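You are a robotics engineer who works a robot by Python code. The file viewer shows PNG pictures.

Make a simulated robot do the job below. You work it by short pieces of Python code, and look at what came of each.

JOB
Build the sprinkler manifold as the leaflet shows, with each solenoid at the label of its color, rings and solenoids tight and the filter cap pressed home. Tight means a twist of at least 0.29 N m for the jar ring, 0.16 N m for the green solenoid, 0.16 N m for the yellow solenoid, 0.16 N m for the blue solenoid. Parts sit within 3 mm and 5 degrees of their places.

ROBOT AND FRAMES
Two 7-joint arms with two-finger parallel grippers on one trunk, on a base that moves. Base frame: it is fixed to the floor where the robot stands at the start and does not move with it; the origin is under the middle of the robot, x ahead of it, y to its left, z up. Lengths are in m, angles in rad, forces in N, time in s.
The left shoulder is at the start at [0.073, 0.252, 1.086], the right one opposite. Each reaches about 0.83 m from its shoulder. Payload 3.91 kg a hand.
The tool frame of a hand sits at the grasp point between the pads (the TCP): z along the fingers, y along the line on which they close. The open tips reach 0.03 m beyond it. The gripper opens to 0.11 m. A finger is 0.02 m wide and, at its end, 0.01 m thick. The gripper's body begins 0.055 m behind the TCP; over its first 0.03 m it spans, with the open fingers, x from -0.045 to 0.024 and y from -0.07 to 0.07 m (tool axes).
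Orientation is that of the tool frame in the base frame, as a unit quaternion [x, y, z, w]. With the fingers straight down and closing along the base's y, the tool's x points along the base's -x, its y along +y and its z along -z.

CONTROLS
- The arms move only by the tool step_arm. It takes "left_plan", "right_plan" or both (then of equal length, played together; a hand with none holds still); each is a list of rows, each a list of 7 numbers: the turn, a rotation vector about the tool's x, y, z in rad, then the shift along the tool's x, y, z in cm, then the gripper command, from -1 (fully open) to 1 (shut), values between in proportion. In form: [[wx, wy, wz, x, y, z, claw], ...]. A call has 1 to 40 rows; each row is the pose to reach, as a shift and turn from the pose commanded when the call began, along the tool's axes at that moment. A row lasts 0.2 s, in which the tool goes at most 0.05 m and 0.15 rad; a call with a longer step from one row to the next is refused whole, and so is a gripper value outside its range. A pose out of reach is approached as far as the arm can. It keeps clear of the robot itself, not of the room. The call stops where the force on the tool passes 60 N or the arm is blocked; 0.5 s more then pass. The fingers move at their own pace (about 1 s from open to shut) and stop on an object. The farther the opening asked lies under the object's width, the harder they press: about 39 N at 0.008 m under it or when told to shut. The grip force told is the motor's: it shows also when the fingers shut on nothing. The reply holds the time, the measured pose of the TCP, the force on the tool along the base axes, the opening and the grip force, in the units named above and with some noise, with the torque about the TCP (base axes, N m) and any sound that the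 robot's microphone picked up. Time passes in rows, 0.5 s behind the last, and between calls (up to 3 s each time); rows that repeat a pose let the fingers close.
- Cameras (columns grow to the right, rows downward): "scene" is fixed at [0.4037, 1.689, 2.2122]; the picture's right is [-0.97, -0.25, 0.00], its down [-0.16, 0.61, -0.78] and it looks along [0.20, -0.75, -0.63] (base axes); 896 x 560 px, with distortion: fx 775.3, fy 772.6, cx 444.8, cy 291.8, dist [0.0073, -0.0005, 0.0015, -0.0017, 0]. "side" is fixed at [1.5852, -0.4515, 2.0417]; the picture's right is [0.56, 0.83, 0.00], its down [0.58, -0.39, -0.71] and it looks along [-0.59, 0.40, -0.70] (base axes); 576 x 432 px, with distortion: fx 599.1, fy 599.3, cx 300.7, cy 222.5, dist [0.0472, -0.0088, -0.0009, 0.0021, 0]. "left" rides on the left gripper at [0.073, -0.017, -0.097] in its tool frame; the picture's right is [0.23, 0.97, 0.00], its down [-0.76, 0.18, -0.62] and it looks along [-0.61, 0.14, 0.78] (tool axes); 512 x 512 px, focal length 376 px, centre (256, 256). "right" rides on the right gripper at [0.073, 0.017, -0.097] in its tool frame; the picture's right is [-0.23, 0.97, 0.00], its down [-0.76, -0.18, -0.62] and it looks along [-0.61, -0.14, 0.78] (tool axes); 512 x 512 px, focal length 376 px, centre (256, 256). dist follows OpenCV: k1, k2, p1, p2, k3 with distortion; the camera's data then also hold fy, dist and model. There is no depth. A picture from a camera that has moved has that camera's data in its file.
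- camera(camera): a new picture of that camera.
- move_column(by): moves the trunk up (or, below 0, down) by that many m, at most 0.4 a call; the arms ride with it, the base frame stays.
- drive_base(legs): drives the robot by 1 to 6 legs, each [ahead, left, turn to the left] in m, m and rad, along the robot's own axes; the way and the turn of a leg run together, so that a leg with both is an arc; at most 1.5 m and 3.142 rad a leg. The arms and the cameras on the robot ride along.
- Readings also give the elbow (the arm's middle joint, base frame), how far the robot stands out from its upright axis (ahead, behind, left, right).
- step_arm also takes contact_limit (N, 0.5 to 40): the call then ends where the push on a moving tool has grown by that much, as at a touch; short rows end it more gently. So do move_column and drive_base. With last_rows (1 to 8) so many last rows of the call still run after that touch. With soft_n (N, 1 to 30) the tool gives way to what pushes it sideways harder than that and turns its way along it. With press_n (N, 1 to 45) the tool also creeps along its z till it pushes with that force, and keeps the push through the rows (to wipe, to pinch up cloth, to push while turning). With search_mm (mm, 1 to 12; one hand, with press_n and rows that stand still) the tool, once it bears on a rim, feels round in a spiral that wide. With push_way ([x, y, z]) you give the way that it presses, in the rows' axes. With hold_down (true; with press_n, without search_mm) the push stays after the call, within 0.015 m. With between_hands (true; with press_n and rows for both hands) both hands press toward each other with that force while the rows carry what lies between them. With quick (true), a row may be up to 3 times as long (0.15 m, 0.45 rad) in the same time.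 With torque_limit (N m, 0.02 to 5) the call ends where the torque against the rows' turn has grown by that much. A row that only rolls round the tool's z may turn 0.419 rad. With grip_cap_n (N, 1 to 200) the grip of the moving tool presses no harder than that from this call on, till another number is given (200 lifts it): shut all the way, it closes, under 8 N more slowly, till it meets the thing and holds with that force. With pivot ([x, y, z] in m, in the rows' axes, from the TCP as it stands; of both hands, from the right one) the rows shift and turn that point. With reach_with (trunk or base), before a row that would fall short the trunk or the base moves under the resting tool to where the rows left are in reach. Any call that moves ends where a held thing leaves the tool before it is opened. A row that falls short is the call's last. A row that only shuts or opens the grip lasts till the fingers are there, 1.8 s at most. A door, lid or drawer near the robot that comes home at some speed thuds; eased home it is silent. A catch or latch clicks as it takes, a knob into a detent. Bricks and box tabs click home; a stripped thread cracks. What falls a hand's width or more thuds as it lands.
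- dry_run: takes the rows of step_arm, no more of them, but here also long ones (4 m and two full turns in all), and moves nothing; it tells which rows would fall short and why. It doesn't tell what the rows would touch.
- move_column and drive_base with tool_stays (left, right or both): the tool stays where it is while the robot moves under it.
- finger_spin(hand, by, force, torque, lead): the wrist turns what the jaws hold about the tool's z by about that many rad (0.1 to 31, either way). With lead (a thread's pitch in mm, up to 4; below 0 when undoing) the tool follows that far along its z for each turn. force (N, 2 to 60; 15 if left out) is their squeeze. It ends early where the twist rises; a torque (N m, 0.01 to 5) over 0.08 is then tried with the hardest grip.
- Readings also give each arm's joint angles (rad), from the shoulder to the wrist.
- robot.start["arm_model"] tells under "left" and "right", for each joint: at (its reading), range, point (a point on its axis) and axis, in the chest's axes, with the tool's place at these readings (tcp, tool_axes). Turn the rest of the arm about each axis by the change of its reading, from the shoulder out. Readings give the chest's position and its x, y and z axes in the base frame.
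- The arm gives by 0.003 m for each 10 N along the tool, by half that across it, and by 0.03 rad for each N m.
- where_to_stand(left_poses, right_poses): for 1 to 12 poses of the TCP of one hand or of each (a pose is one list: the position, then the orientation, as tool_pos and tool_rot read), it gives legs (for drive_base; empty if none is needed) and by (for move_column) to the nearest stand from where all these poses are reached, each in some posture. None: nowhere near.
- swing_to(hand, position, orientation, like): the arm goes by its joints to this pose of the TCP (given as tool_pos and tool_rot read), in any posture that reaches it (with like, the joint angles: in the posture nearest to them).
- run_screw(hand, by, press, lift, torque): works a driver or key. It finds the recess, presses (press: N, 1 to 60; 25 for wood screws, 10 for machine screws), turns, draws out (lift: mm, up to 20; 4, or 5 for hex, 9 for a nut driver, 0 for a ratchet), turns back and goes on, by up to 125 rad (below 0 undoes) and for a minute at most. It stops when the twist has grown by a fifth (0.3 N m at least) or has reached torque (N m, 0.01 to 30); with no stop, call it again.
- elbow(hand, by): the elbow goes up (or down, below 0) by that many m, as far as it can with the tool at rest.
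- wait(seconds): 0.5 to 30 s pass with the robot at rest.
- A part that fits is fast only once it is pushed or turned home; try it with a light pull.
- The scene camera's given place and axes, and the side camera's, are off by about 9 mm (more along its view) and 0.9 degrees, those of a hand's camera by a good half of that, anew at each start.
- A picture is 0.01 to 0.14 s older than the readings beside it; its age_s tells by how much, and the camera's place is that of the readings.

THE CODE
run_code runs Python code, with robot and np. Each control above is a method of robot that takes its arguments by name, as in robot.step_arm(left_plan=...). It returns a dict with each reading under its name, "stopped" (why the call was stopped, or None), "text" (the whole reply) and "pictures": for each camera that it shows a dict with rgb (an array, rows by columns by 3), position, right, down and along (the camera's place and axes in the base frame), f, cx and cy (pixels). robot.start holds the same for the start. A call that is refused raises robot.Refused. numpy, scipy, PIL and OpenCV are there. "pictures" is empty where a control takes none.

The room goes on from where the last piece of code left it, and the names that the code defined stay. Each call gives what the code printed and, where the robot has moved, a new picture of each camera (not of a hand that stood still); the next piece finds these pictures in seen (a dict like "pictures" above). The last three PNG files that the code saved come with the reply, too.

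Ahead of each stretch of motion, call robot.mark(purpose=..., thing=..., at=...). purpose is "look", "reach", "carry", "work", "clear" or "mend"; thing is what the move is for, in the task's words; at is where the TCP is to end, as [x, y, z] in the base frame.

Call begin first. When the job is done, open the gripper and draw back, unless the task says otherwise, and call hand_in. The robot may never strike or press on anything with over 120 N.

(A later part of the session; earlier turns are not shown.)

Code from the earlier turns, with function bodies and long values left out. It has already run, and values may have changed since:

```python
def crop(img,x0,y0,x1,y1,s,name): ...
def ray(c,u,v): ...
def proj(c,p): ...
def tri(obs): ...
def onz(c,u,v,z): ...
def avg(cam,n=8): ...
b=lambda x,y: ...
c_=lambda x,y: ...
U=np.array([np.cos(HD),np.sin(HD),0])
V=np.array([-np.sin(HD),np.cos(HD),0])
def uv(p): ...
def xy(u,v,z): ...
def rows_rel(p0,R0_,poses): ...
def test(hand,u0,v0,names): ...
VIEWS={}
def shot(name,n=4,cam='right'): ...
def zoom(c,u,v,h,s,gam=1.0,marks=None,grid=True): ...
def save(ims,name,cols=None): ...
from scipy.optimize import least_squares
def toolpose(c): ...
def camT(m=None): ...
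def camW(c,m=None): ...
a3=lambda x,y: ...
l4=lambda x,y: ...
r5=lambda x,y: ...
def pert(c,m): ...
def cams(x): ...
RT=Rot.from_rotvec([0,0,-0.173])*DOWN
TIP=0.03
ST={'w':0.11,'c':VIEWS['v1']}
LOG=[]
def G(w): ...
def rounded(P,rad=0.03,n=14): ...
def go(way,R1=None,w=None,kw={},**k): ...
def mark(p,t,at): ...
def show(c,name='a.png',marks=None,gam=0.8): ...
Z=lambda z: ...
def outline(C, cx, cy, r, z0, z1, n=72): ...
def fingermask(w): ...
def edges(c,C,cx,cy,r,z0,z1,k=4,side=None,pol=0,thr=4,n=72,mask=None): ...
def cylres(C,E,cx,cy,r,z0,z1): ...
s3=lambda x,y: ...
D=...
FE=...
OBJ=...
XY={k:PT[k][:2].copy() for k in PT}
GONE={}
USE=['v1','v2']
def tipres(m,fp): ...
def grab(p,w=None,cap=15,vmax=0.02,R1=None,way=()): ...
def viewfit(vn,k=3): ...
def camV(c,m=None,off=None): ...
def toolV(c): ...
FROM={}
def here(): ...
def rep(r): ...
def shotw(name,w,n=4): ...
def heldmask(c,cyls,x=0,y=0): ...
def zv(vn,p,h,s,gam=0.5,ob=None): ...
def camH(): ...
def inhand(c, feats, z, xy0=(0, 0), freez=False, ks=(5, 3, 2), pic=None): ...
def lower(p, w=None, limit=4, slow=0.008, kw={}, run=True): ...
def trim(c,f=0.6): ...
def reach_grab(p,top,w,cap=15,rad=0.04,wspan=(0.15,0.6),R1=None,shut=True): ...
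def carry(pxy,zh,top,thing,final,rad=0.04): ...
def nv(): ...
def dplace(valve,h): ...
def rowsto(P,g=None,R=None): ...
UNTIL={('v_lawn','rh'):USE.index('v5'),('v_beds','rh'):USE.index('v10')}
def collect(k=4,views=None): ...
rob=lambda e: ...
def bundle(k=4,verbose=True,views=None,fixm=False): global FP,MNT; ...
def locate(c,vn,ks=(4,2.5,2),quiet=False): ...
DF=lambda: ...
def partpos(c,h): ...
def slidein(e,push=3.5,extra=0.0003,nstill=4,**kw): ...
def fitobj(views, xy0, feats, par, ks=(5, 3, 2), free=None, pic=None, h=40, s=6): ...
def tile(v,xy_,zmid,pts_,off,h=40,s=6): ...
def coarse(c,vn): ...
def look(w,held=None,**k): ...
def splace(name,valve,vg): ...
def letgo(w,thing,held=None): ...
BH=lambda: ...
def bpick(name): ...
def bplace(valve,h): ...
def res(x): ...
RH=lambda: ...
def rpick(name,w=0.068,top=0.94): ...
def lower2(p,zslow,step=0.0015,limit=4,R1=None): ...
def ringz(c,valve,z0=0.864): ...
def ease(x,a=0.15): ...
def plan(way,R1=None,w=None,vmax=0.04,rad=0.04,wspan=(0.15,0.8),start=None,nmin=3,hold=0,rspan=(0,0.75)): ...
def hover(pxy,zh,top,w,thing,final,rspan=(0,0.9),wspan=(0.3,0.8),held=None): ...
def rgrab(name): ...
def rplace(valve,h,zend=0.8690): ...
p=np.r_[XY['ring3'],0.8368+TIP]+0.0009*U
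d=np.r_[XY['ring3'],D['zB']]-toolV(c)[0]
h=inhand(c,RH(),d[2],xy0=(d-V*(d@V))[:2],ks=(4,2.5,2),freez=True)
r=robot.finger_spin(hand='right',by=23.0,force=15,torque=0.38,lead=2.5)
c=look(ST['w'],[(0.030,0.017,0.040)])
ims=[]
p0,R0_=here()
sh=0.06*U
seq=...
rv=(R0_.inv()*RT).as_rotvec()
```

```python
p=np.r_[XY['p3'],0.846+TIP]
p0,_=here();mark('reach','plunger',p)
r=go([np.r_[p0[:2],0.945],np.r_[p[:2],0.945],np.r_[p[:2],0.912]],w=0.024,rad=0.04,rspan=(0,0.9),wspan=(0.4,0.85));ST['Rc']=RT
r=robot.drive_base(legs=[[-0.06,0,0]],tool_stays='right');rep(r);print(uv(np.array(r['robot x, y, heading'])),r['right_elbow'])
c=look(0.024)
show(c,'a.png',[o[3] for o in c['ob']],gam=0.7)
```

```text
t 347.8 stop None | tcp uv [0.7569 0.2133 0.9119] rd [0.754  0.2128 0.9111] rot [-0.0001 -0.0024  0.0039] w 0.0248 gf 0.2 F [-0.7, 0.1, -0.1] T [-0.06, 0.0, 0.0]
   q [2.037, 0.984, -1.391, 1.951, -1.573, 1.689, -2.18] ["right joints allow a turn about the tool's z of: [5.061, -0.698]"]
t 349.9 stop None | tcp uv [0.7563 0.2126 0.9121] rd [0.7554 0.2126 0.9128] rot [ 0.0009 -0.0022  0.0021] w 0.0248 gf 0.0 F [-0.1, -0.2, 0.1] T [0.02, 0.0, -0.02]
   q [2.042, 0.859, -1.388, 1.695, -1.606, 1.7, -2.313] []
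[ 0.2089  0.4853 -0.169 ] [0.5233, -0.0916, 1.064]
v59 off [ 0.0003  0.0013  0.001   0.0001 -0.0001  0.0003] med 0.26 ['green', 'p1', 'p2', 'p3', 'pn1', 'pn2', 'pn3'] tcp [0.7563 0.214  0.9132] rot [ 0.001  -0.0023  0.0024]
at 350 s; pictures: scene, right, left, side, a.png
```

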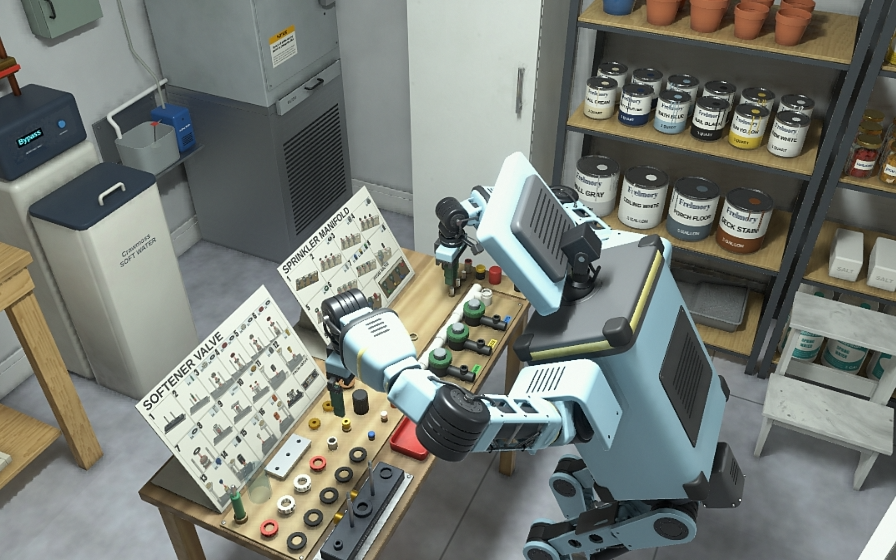

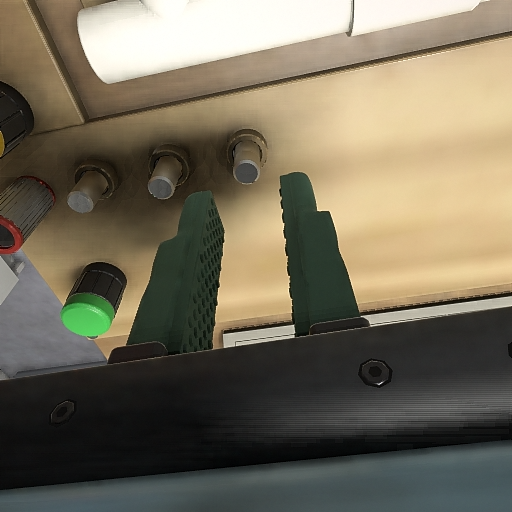

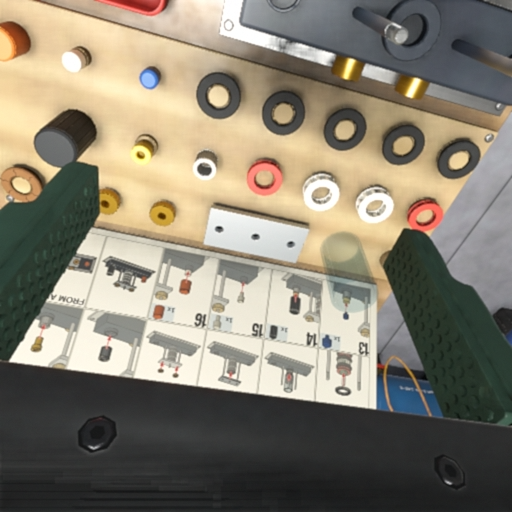

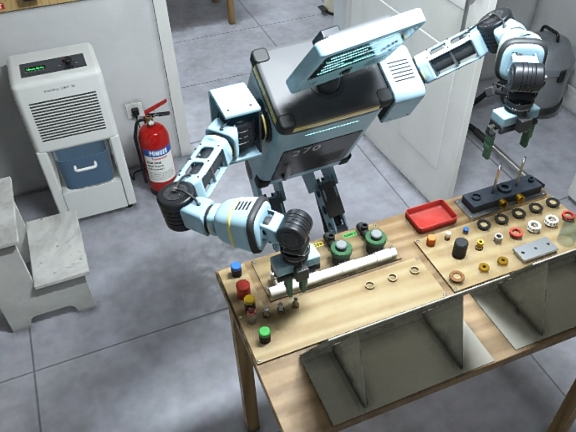

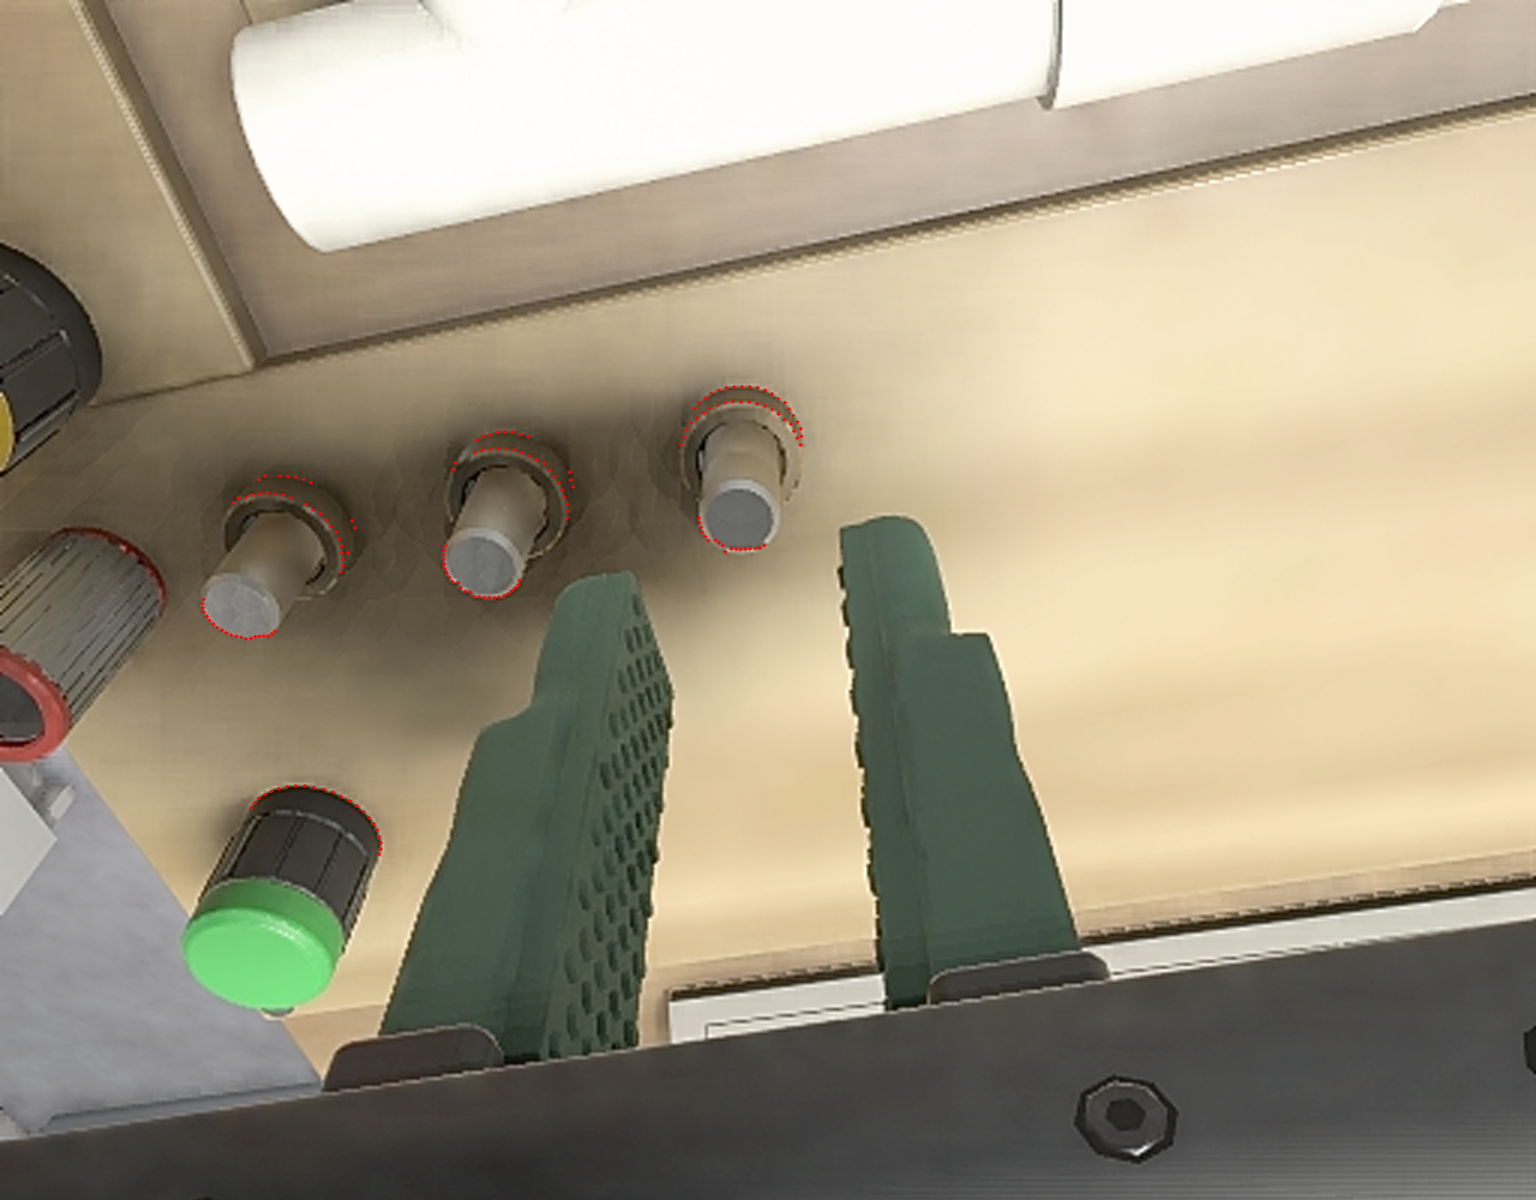

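```python
D.update(zq0=0.8624,zq1=0.8624+D['zr']-D['zB'])
FE['ringv']=[('rr','zq0','zq1',None,0)]
for k,v in(('pots','v47'),('beds','v53'),('lawn','v58')):
    XY['r_'+k]=XY['v_'+k].copy();OBJ['r_'+k]='ringv';FROM['r_'+k]=USE.index(v)
ZP0=0.8305;LP=D['zp']-ZP0
PH=lambda:[(D['rp'],LP,LP,'far',0)]
def pmeasure(name):
    GONE[name]=len(USE)
    c=look(0.0115,[(0.0068,0.015,0.046)]);d=np.r_[XY[name],ZP0]-toolV(c)[0];print('expected',uv(d))
    h=inhand(c,PH(),d[2],xy0=(d-V*(d@V-0.0003))[:2],ks=(3,2.5,2))
    save([zoom(c,251,195,60,8,0.6,[outline(camH(),h[0],h[1],D['rp'],h[2],h[2]+LP,36)[0]])],'b.png');return h
p=np.r_[XY['p3'],0.846+TIP]
r=grab(p,cap=12);ST['Rc']=RT
h=pmeasure('p3')
```

```text
t 352.3 stop None | tcp uv [0.7552 0.2095 0.876 ] rd [0.7551 0.2097 0.8757] rot [-0.0007 -0.0031  0.0031] w 0.011 gf 15.8 F [0.2, 0.0, -0.5] T [0.02, 0.01, 0.05]
   q [1.977, 0.871, -1.41, 1.705, -1.655, 1.634, -2.316] ["right joints allow a turn about the tool's z of: [5.236, -0.698]"]
v60 off [-0.0002  0.0021 -0.0004  0.0005  0.0003  0.0001] med 0.22 ['green', 'p1', 'p2', 'pn1', 'pn2'] tcp [0.7546 0.2116 0.8756] rot [-0.0002 -0.0028  0.0032]
expected [-0.0001  0.0008 -0.0451]
in hand uvz [-0.0007  0.0005 -0.0451] n [9] med 0.0
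at 352 s; pictures: scene, right, side, b.png
```

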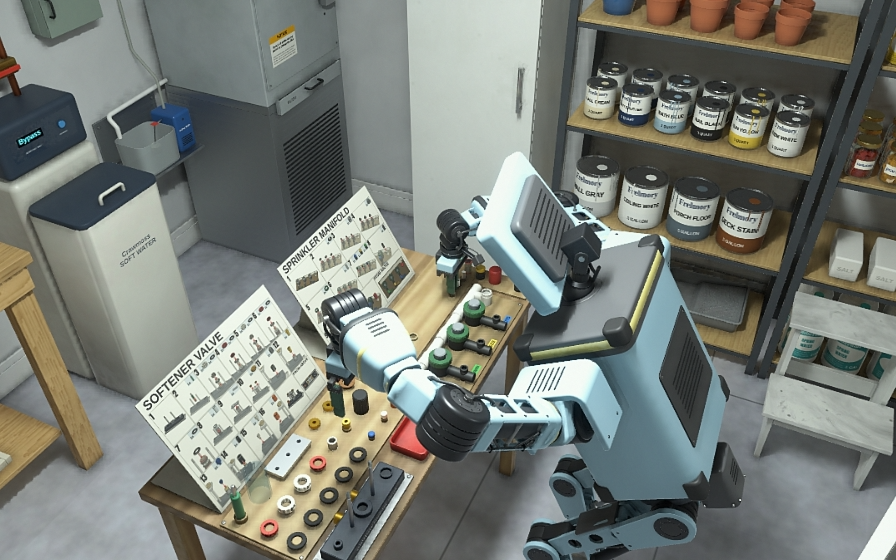

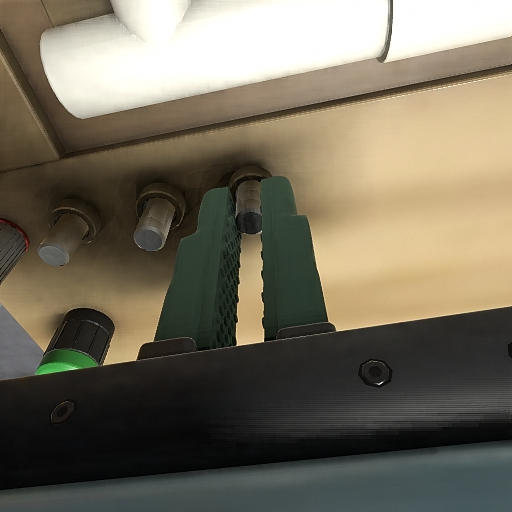

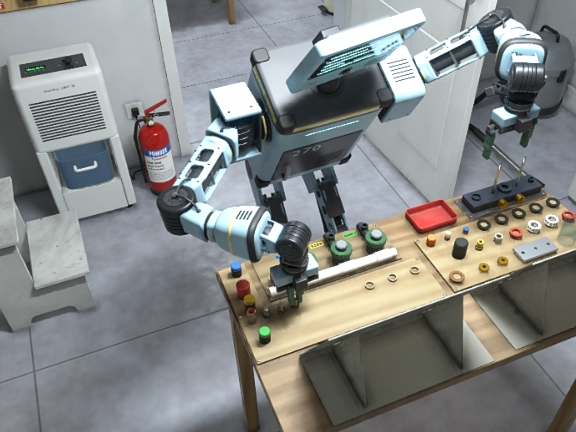

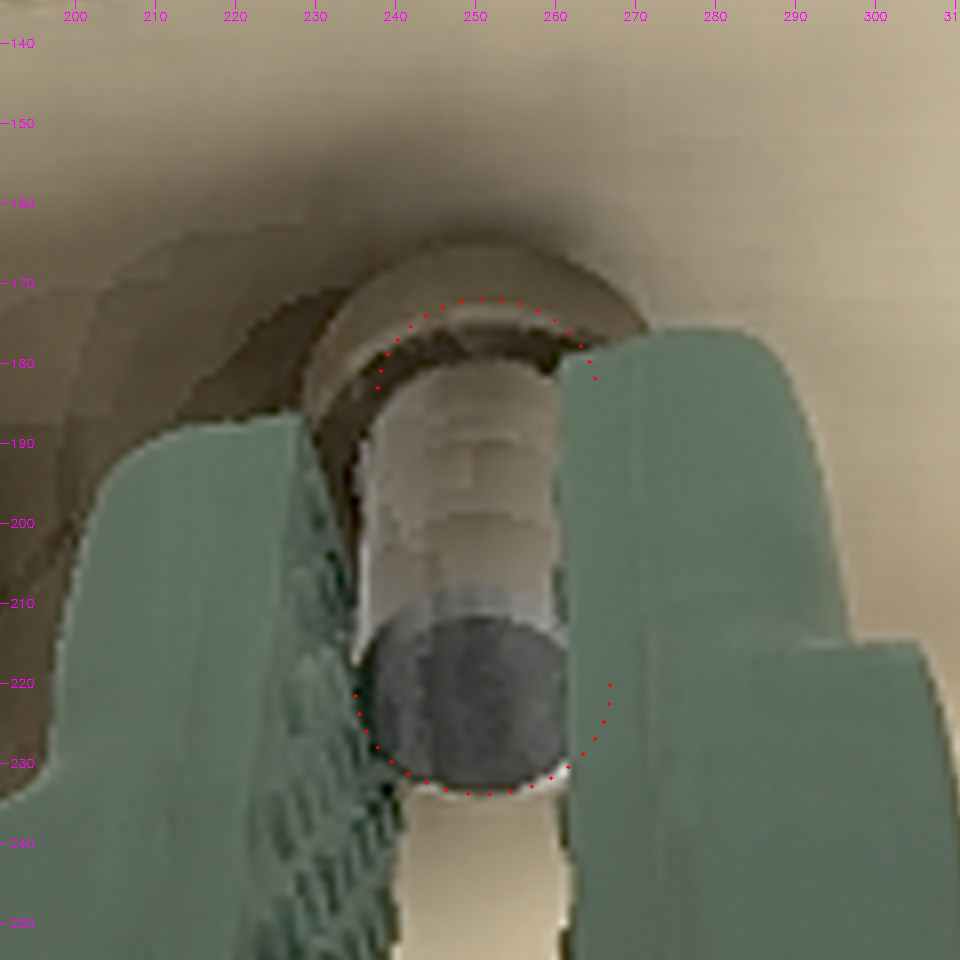

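```python
ZFL=0.856
def phover(boss,h):
    seatp=np.r_[XY[boss],ZFL];pf=seatp-h
    carry(pf[:2],D['zbo']+0.010-h[2],0.955,'plunger',pf,rad=0.035)
    c=look(0.0115,[(0.0066,0.015,-h[2])]);e=partpos(c,h)-seatp;print('part - seat',uv(e))
    C=camV(c)
    save([zoom(c,251,190,55,8,0.6),zoom(c,251,190,55,8,0.6,[outline(camH(),h[0],h[1],D['rp'],h[2],h[2]+LP,36)[0],outline(C,*XY[boss],D['rbo'],D['zbo'],D['zbo'],36)[0]])],'a.png')
    return c,e,seatp
h=-0.0004*U+0.0003*V+Z(h[2])
c,e,seatp=phover('s_lawn',h)
```

```text
t 356.1 stop None | tcp uv [0.5964 0.4941 0.9204] rd [0.5958 0.4928 0.9183] rot [ 0.0003 -0.0008  0.0014] w 0.011 gf 15.4 F [0.5, 0.3, -0.1] T [-0.01, -0.01, 0.02]
   q [2.103, 0.239, -1.436, 1.972, -1.539, 1.698, -1.408] ["right joints allow a turn about the tool's z of: [4.363, -1.571]"]
v61 off [ 0.0003 -0.0003 -0.0005  0.0002 -0.0012 -0.0004] med 0.27 ['r_beds', 'r_lawn', 's_beds', 's_lawn', 'screw3', 'screw6', 'v_beds', 'v_pots'] tcp [0.5969 0.494  0.9201] rot [ 0.0005 -0.0019  0.001 ]
part - seat [ 0.0005 -0.0002  0.019 ]
at 356 s; pictures: scene, right, side, a.png
```

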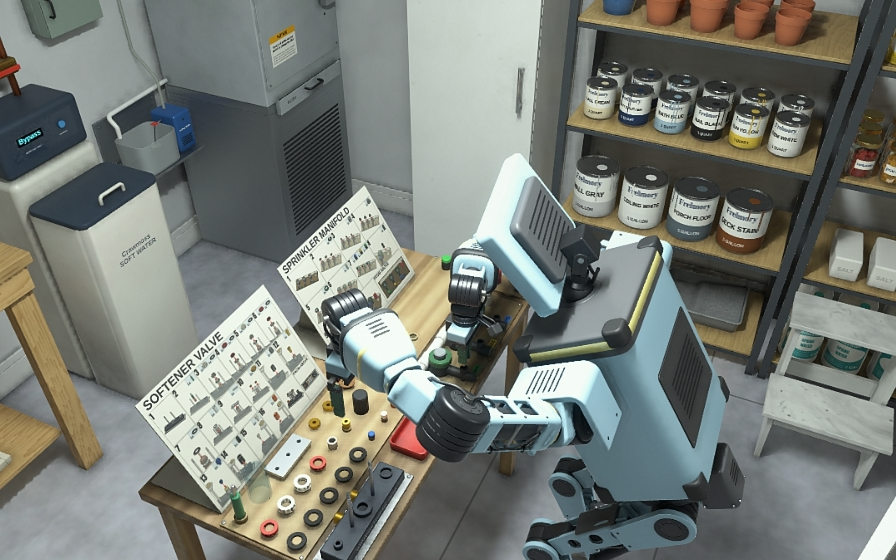

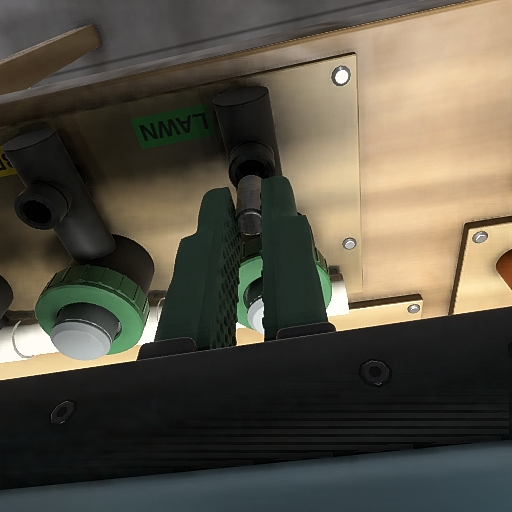

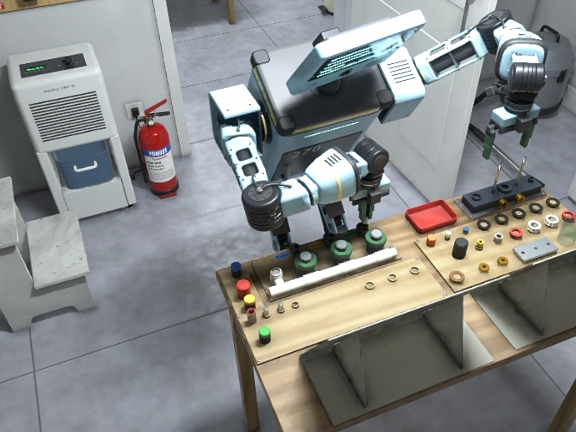

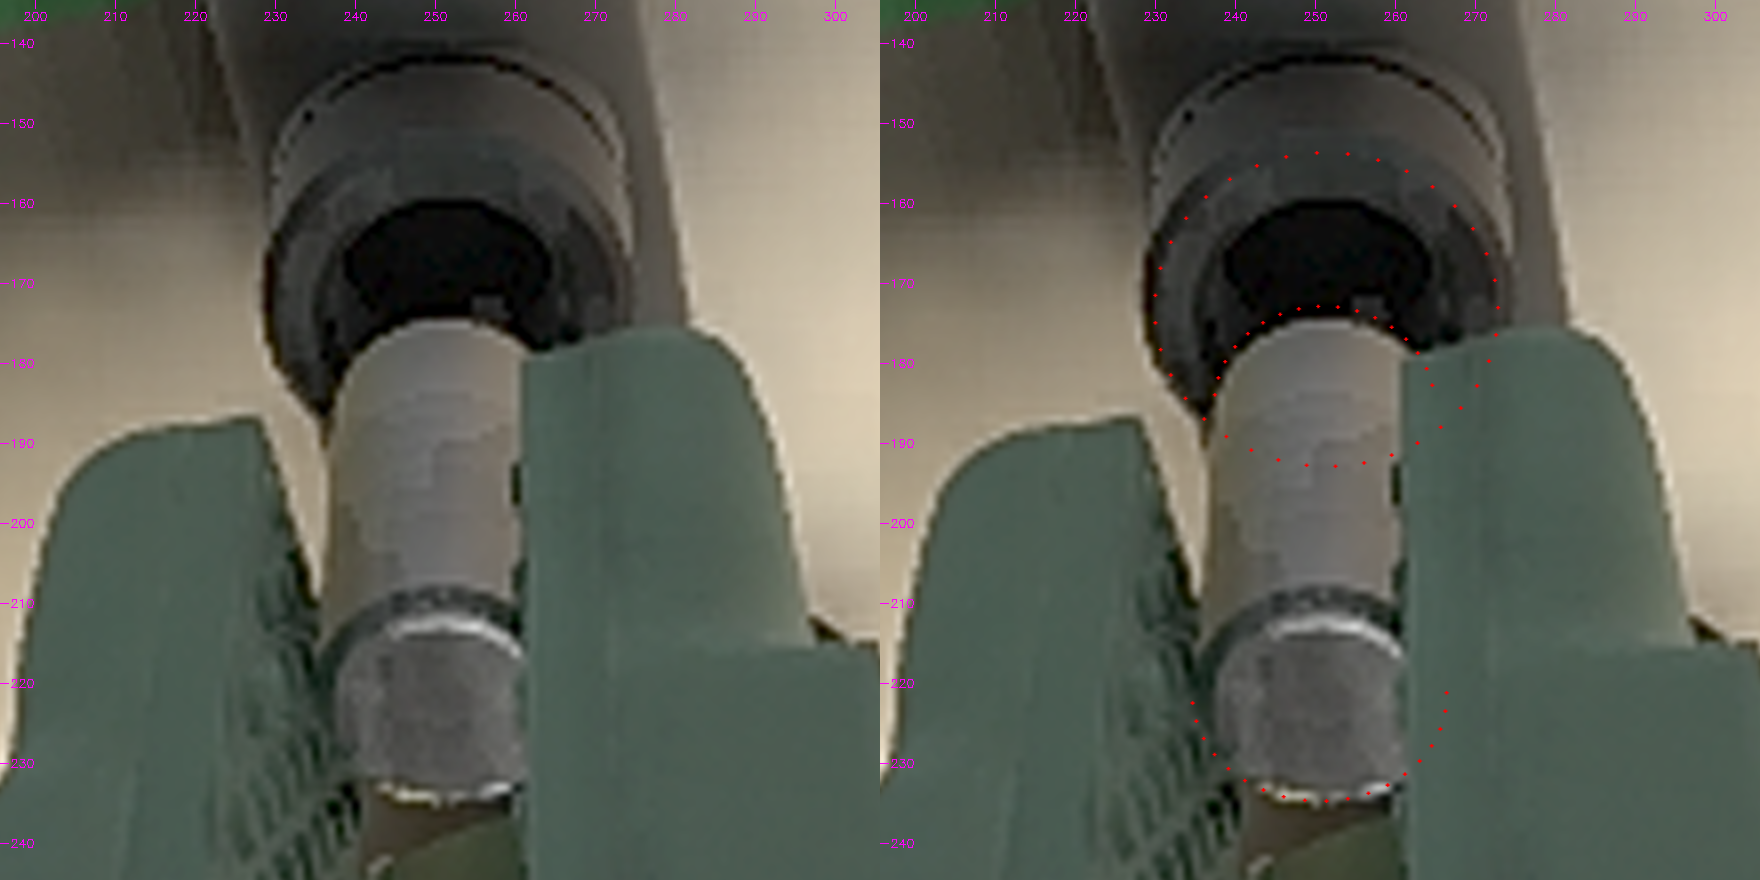

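```python
def pinsert(c,e,seatp,h,over=0.002):
    r=lower2(toolV(c)[0]-e-Z(over),D['zbo']+0.002-h[2],step=0.002)
    c2=look(0.0115,[(0.0066,0.015,-h[2])]);e=partpos(c2,h)-seatp;print('part - seat',uv(e),'bottom',e[2]+seatp[2])
    save([zoom(c,251,190,55,6,0.6),zoom(c2,251,190,55,6,0.6)],'a.png');return e
e=pinsert(c,e,seatp,h)
```

```text
t 358.6 stop None | tcp uv [0.595  0.4947 0.9004] rd [0.5942 0.4938 0.8999] rot [ 0.0016 -0.0037  0.0026] w 0.011 gf 15.9 F [1.6, 0.6, 1.3] T [0.02, -0.1, 0.0]
   q [2.07, 0.244, -1.466, 1.986, -1.585, 1.674, -1.403] ["right joints allow a turn about the tool's z of: [4.363, -1.571]"]
v62 off [ 0.0004 -0.0012 -0.0007 -0.0001 -0.0001 -0.0005] med 0.33 ['r_beds', 'r_lawn', 's_beds', 'screw6', 'v_beds'] tcp [0.5956 0.4936 0.8997] rot [ 0.0015 -0.0038  0.0021]
part - seat [-0.0007 -0.0005 -0.0014] bottom 0.8546082566597436
at 359 s; pictures: scene, right, side, a.png
```

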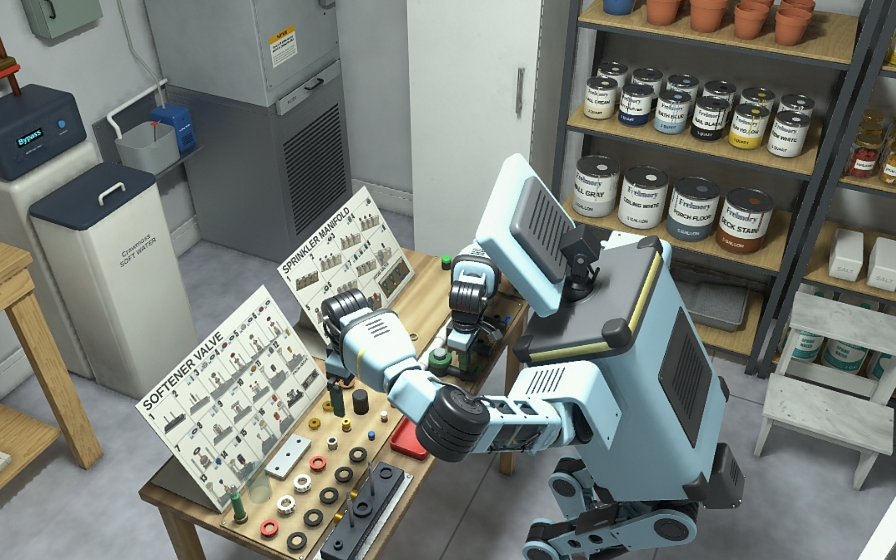

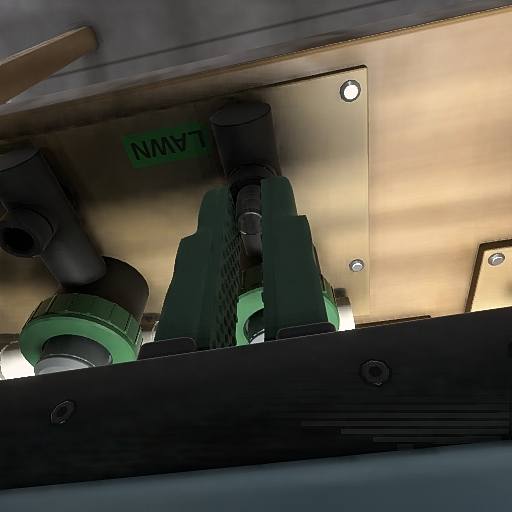

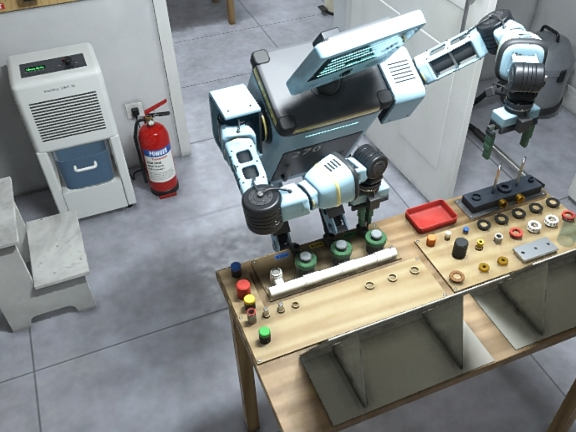

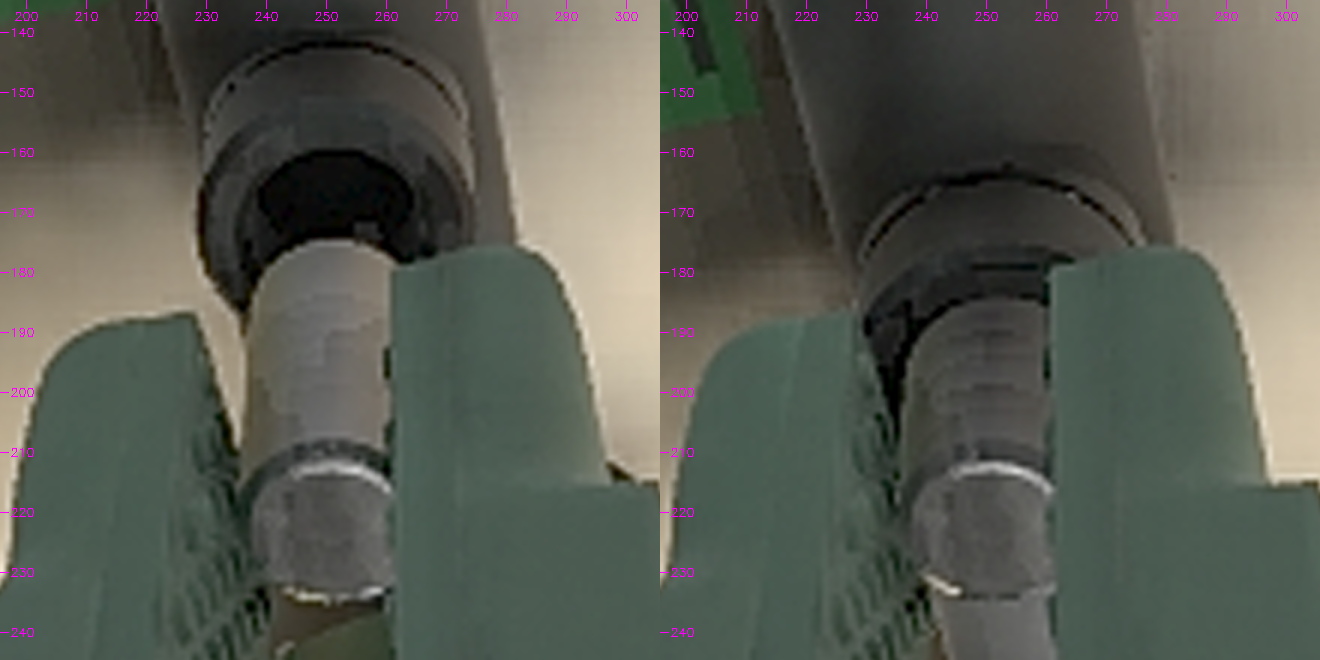

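```python
def ptop(c,boss,z0=0.882):
    C=camV(c);x=np.r_[XY[boss],z0]
    for k in(6,3,2):
        E=edges(c,C,x[0],x[1],D['rp'],x[2],x[2],k=k,side='far',n=90,thr=3,mask=fingermask(c['w']))
        s=least_squares(lambda y:np.r_[rob(cylres(C,E,y[0],y[1],D['rp'],y[2],y[2])),(y[:2]-XY[boss])/0.0001],x,x_scale=0.001);x=s.x
    print('plunger top',uv(x),len(E));return x
UNTIL[('s_lawn','rbi')]=len(USE)
c=letgo(0.019,'plunger',[(0.0066,0.015,0.046)]);x=ptop(c,'s_lawn')
save([zoom(c,251,195,55,6,0.6,[outline(camV(c),x[0],x[1],D['rp'],x[2],x[2],24)[0]])],'a.png')
def ppick(name):
    p=np.r_[XY[name],0.846+TIP];mark('reach','plunger',p)
    r=reach_grab(p,0.945,0.025,cap=12,rad=0.035,wspan=(0.2,0.6));return pmeasure(name)
h=ppick('p2')
```

```text
t 359.2 stop None | tcp uv [0.5959 0.4937 0.8985] rd [0.5956 0.4933 0.8994] rot [ 0.0018 -0.0048  0.0023] w 0.0188 gf 0.1 F [0.1, 0.8, -0.8] T [0.01, 0.02, 0.01]
   q [2.068, 0.244, -1.468, 1.986, -1.587, 1.672, -1.405] ["right joints allow a turn about the tool's z of: [4.363, -1.571]"]
v63 off [-0.0005 -0.0002 -0.     -0.0001  0.0002 -0.0001] med 0.21 ['r_beds', 's_beds', 'screw6', 'v_beds'] tcp [0.5954 0.4933 0.8984] rot [ 0.0016 -0.0046  0.0021]
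plunger top [0.596  0.4944 0.8814] 27
t 364.6 stop None | tcp uv [0.7537 0.1726 0.8761] rd [0.7539 0.1723 0.8762] rot [-0.002   0.0022  0.0039] w 0.0114 gf 10.6 F [-0.4, -1.7, -0.6] T [-0.1, 0.0, 0.0]
   q [1.97, 0.942, -1.381, 1.691, -1.651, 1.649, -2.407] ["right joints allow a turn about the tool's z of: [5.411, -0.524]"]
v64 off [ 0.0006  0.0011  0.0009  0.0004 -0.0001  0.0002] med 0.22 ['green', 'p1', 'pn1', 'pn3'] tcp [0.7541 0.1738 0.877 ] rot [-0.0016  0.0021  0.0041]
expected [-0.0004 -0.0012 -0.0465]
in hand uvz [-0.0006  0.0004 -0.0465] n [8] med 0.0
at 365 s; pictures: scene, right, side, a.png, b.png
```

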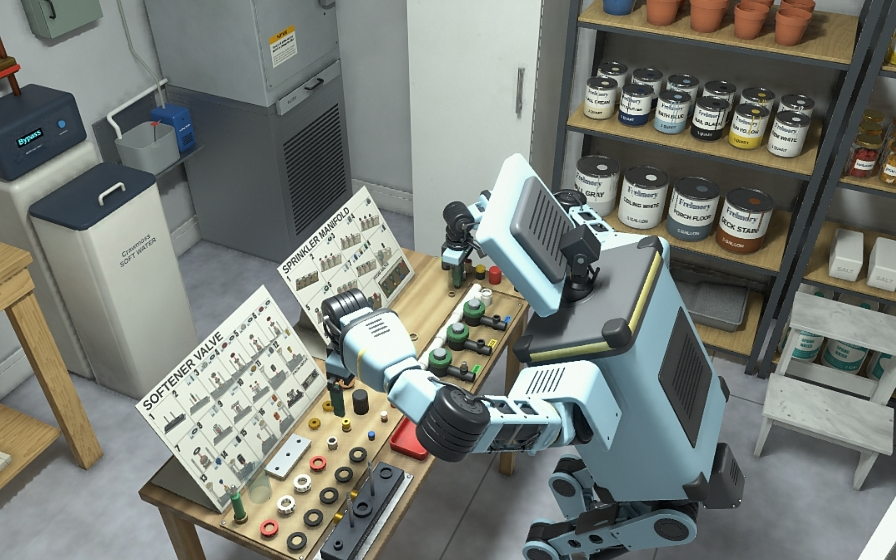

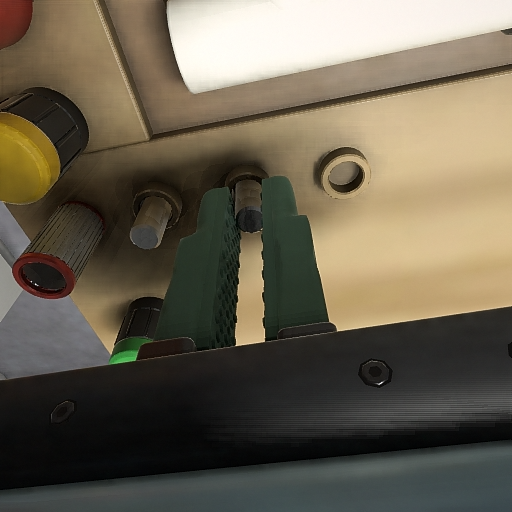

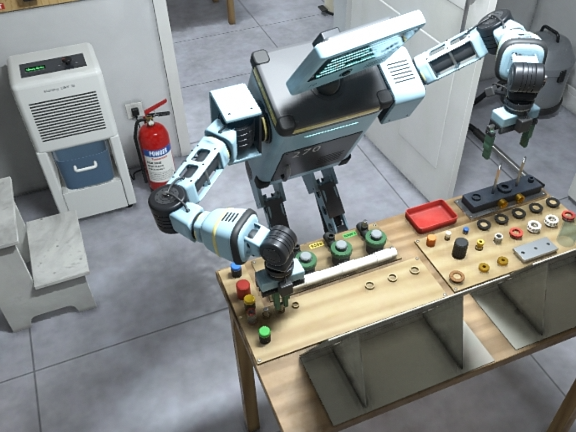

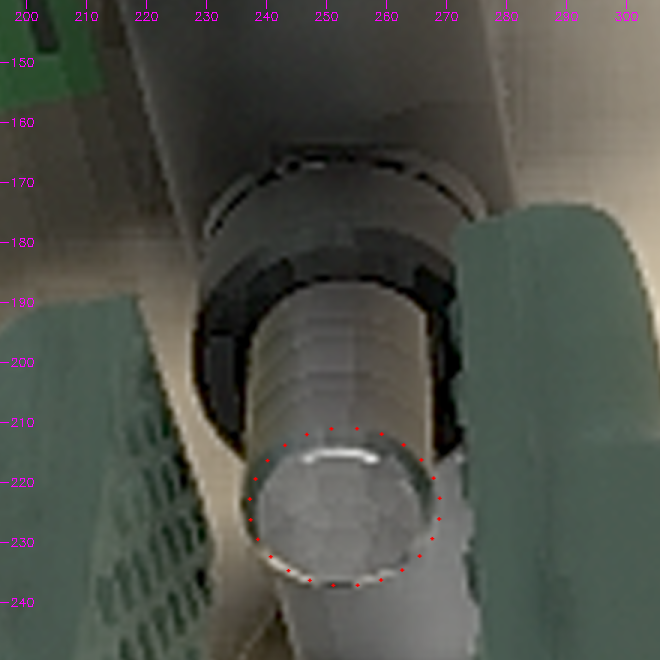

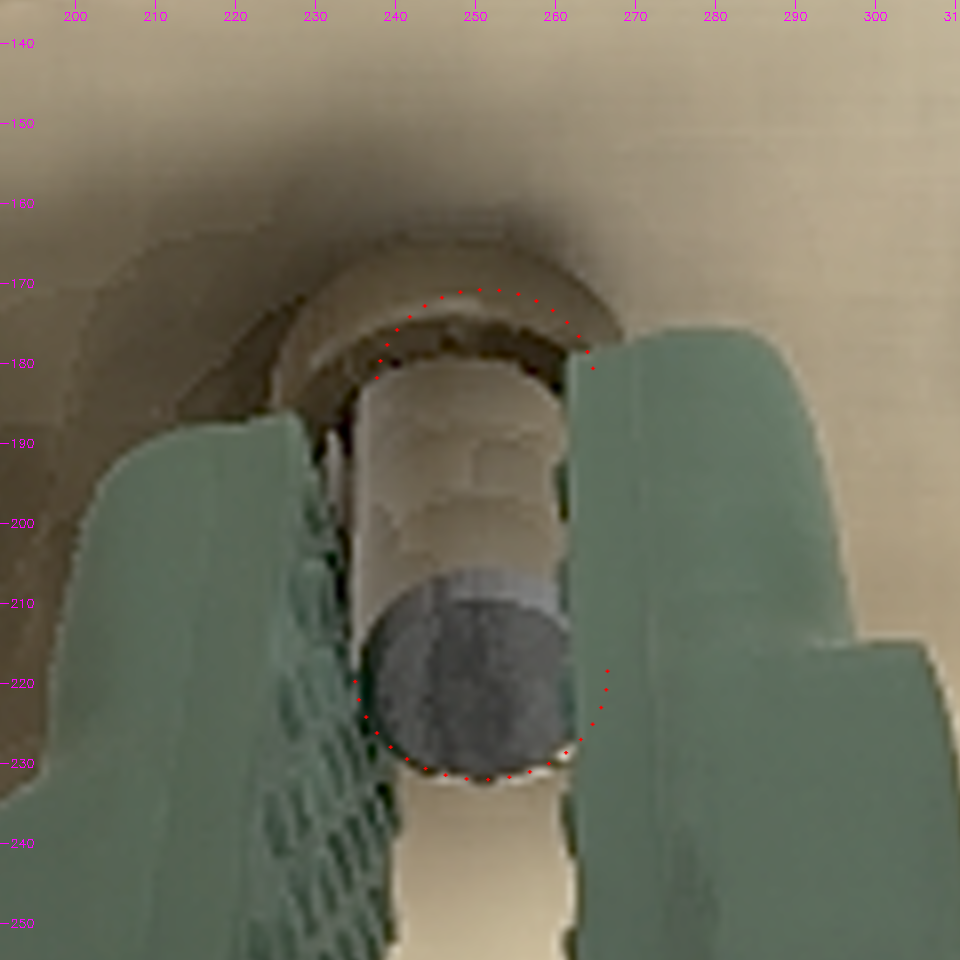

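```python
ZFL=0.8540
def pplace(boss,h):
    h=h-V*(h@V-0.0003)+0.0002*U
    c,e,seatp=phover(boss,h)
    hb=inhand(c,[(D['rp'],0.001,0.001,'near',-1)],h[2],xy0=h[:2],ks=(3,2))
    assert np.linalg.norm(e[:2])<0.004 and np.linalg.norm((hb-h)[:2])<0.0012
    h=(h+hb)/2;e=partpos(c,h)-seatp
    UNTIL[(boss,'rbi')]=len(USE)
    return pinsert(c,e,seatp,h,over=0.0003)
e=pplace('s_beds',h)
```

```text
t 367.7 stop None | tcp uv [0.5944 0.3888 0.9217] rd [0.5942 0.3888 0.9207] rot [0.0004 0.001  0.0034] w 0.0113 gf 10.4 F [-0.6, -0.2, 0.5] T [-0.02, -0.02, -0.01]
   q [2.08, 0.567, -1.386, 2.199, -1.504, 1.721, -1.51] ["right joints allow a turn about the tool's z of: [4.538, -1.396]"]
v65 off [ 0.0007  0.0004 -0.0004  0.0008  0.0001 -0.0004] med 0.33 ['filt', 'r_beds', 'r_lawn', 'r_pots', 's_beds', 's_lawn', 's_pots', 'v_lawn', 'v_pots'] tcp [0.595  0.3894 0.9213] rot [0.0012 0.0011 0.003 ]
part - seat [ 0.0002 -0.0003  0.0208]
in hand uvz [-0.0001 -0.0002 -0.0465] n [27] med 0.05
t 370.3 stop None | tcp uv [0.5941 0.3898 0.901 ] rd [0.5938 0.3888 0.9001] rot [0.0016 0.0033 0.0039] w 0.0112 gf 10.7 F [-1.0, -0.7, 0.6] T [0.0, 0.01, -0.02]
   q [2.061, 0.574, -1.431, 2.206, -1.55, 1.686, -1.515] ["right joints allow a turn about the tool's z of: [4.538, -1.396]"]
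v66 off [ 0.0007 -0.0003 -0.0004 -0.0001 -0.0001  0.0001] med 0.4 ['filt', 'r_beds', 'r_lawn', 'r_pots', 's_lawn', 's_pots', 'v_lawn', 'v_pots'] tcp [0.5949 0.3896 0.9006] rot [0.0015 0.0032 0.004 ]
part - seat [ 0.0001 -0.0004  0.0001] bottom 0.8541334686880173
at 370 s; pictures: scene, right, side, a.png
```

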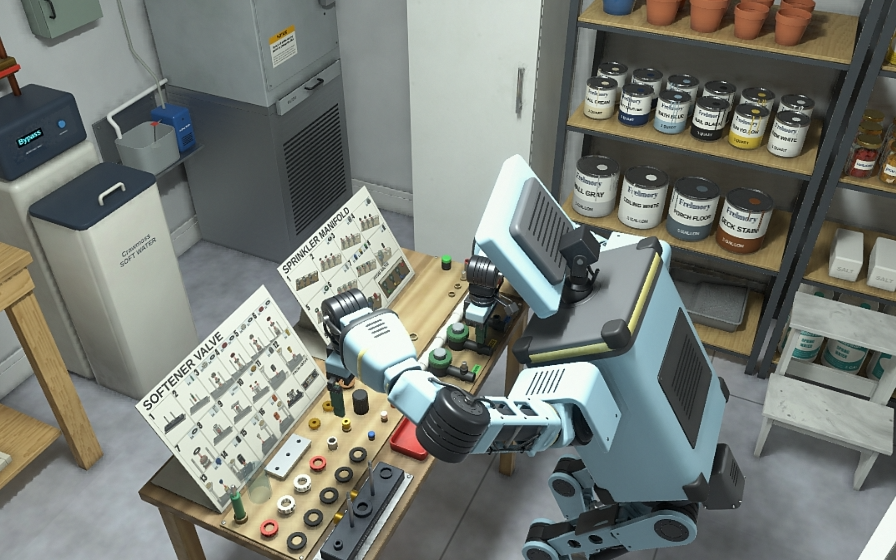

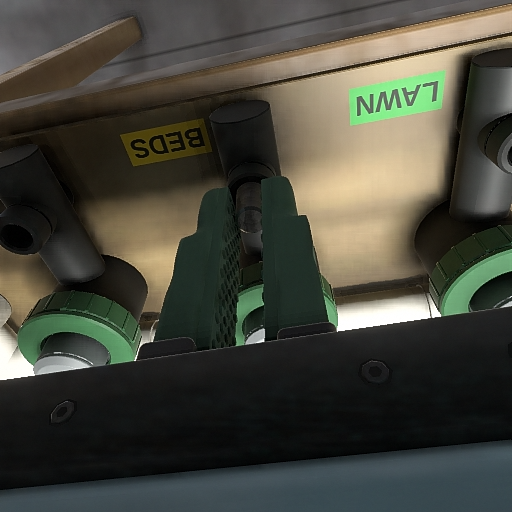

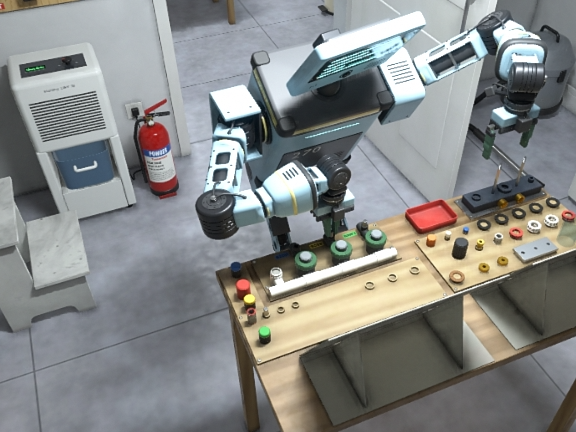

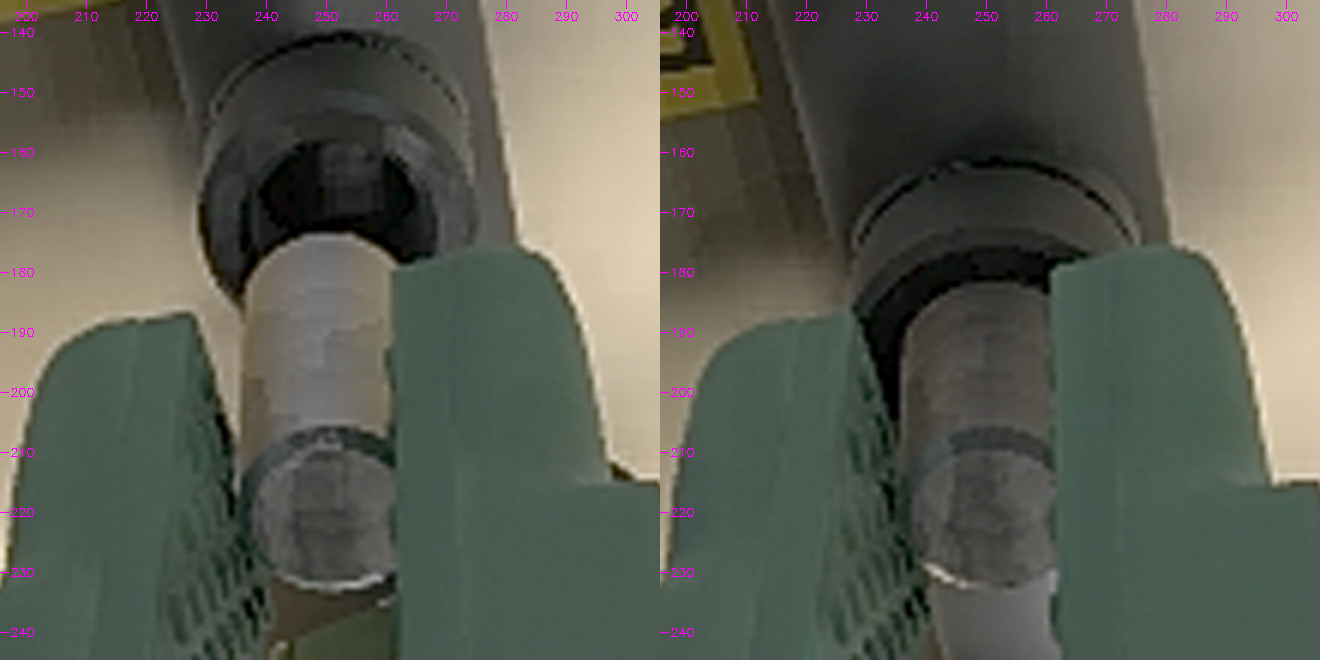

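```python
c=letgo(0.019,'plunger',[(0.0066,0.015,0.046)]);x=ptop(c,'s_beds')
SCF=[('rsn','zB','zsn',None,0)]
XY['screen'],psn,i1=fitobj(['v64','v59','v19','v43'],xy(0.755,0.094,0)[:2],SCF,dict(rsn=0.0105,zsn=0.869),h=60,s=4,ks=(6,4,2));D.update(psn)
SO=[('rso','zB','zB','near',1),('rsc2','zso','zso','far',0)]
XY['yellow'],py,i2=fitobj(['v64','v0'],xy(0.712,0.104,0)[:2],SO,dict(rso=0.0138,rsc2=0.0135,zso=0.865),h=60,s=4,ks=(6,4,2))
XY['green'],pg,i3=fitobj(['v42','v59','v21'],XY['green'],SO,dict(rso=0.0138,rsc2=0.0135,zso=0.865),h=60,s=4,ks=(5,3,2));D.update(pg)
save(i1[:2]+i2[:1]+i3,'a.png',3)
```

```text
t 370.9 stop None | tcp uv [0.5941 0.3897 0.901 ] rd [0.5938 0.3888 0.9001] rot [0.0015 0.0034 0.0039] w 0.019 gf 0.1 F [0.5, -0.1, -0.6] T [0.0, -0.01, 0.0]
   q [2.061, 0.574, -1.431, 2.208, -1.55, 1.686, -1.515] ["right joints allow a turn about the tool's z of: [4.538, -1.396]"]
v67 off [ 0.0008 -0.0003 -0.0005 -0.     -0.0003 -0.0001] med 0.35 ['filt', 'r_lawn', 'r_pots', 's_lawn', 's_pots', 'v_lawn', 'v_pots'] tcp [0.5949 0.3896 0.9006] rot [0.0015 0.0031 0.0038]
plunger top [0.5943 0.39   0.882 ] 24
[0.7553 0.0945] {'rsn': 0.0107, 'zsn': 0.8705} med 0.17 n 147
[0.713  0.1048] {'rso': 0.0139, 'rsc2': 0.0137, 'zso': 0.8669} med 0.09 n 48
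[0.8205 0.1034] {'rso': 0.0138, 'rsc2': 0.0132, 'zso': 0.8676} med 0.13 n 138
at 371 s; pictures: scene, right, side, a.png
```

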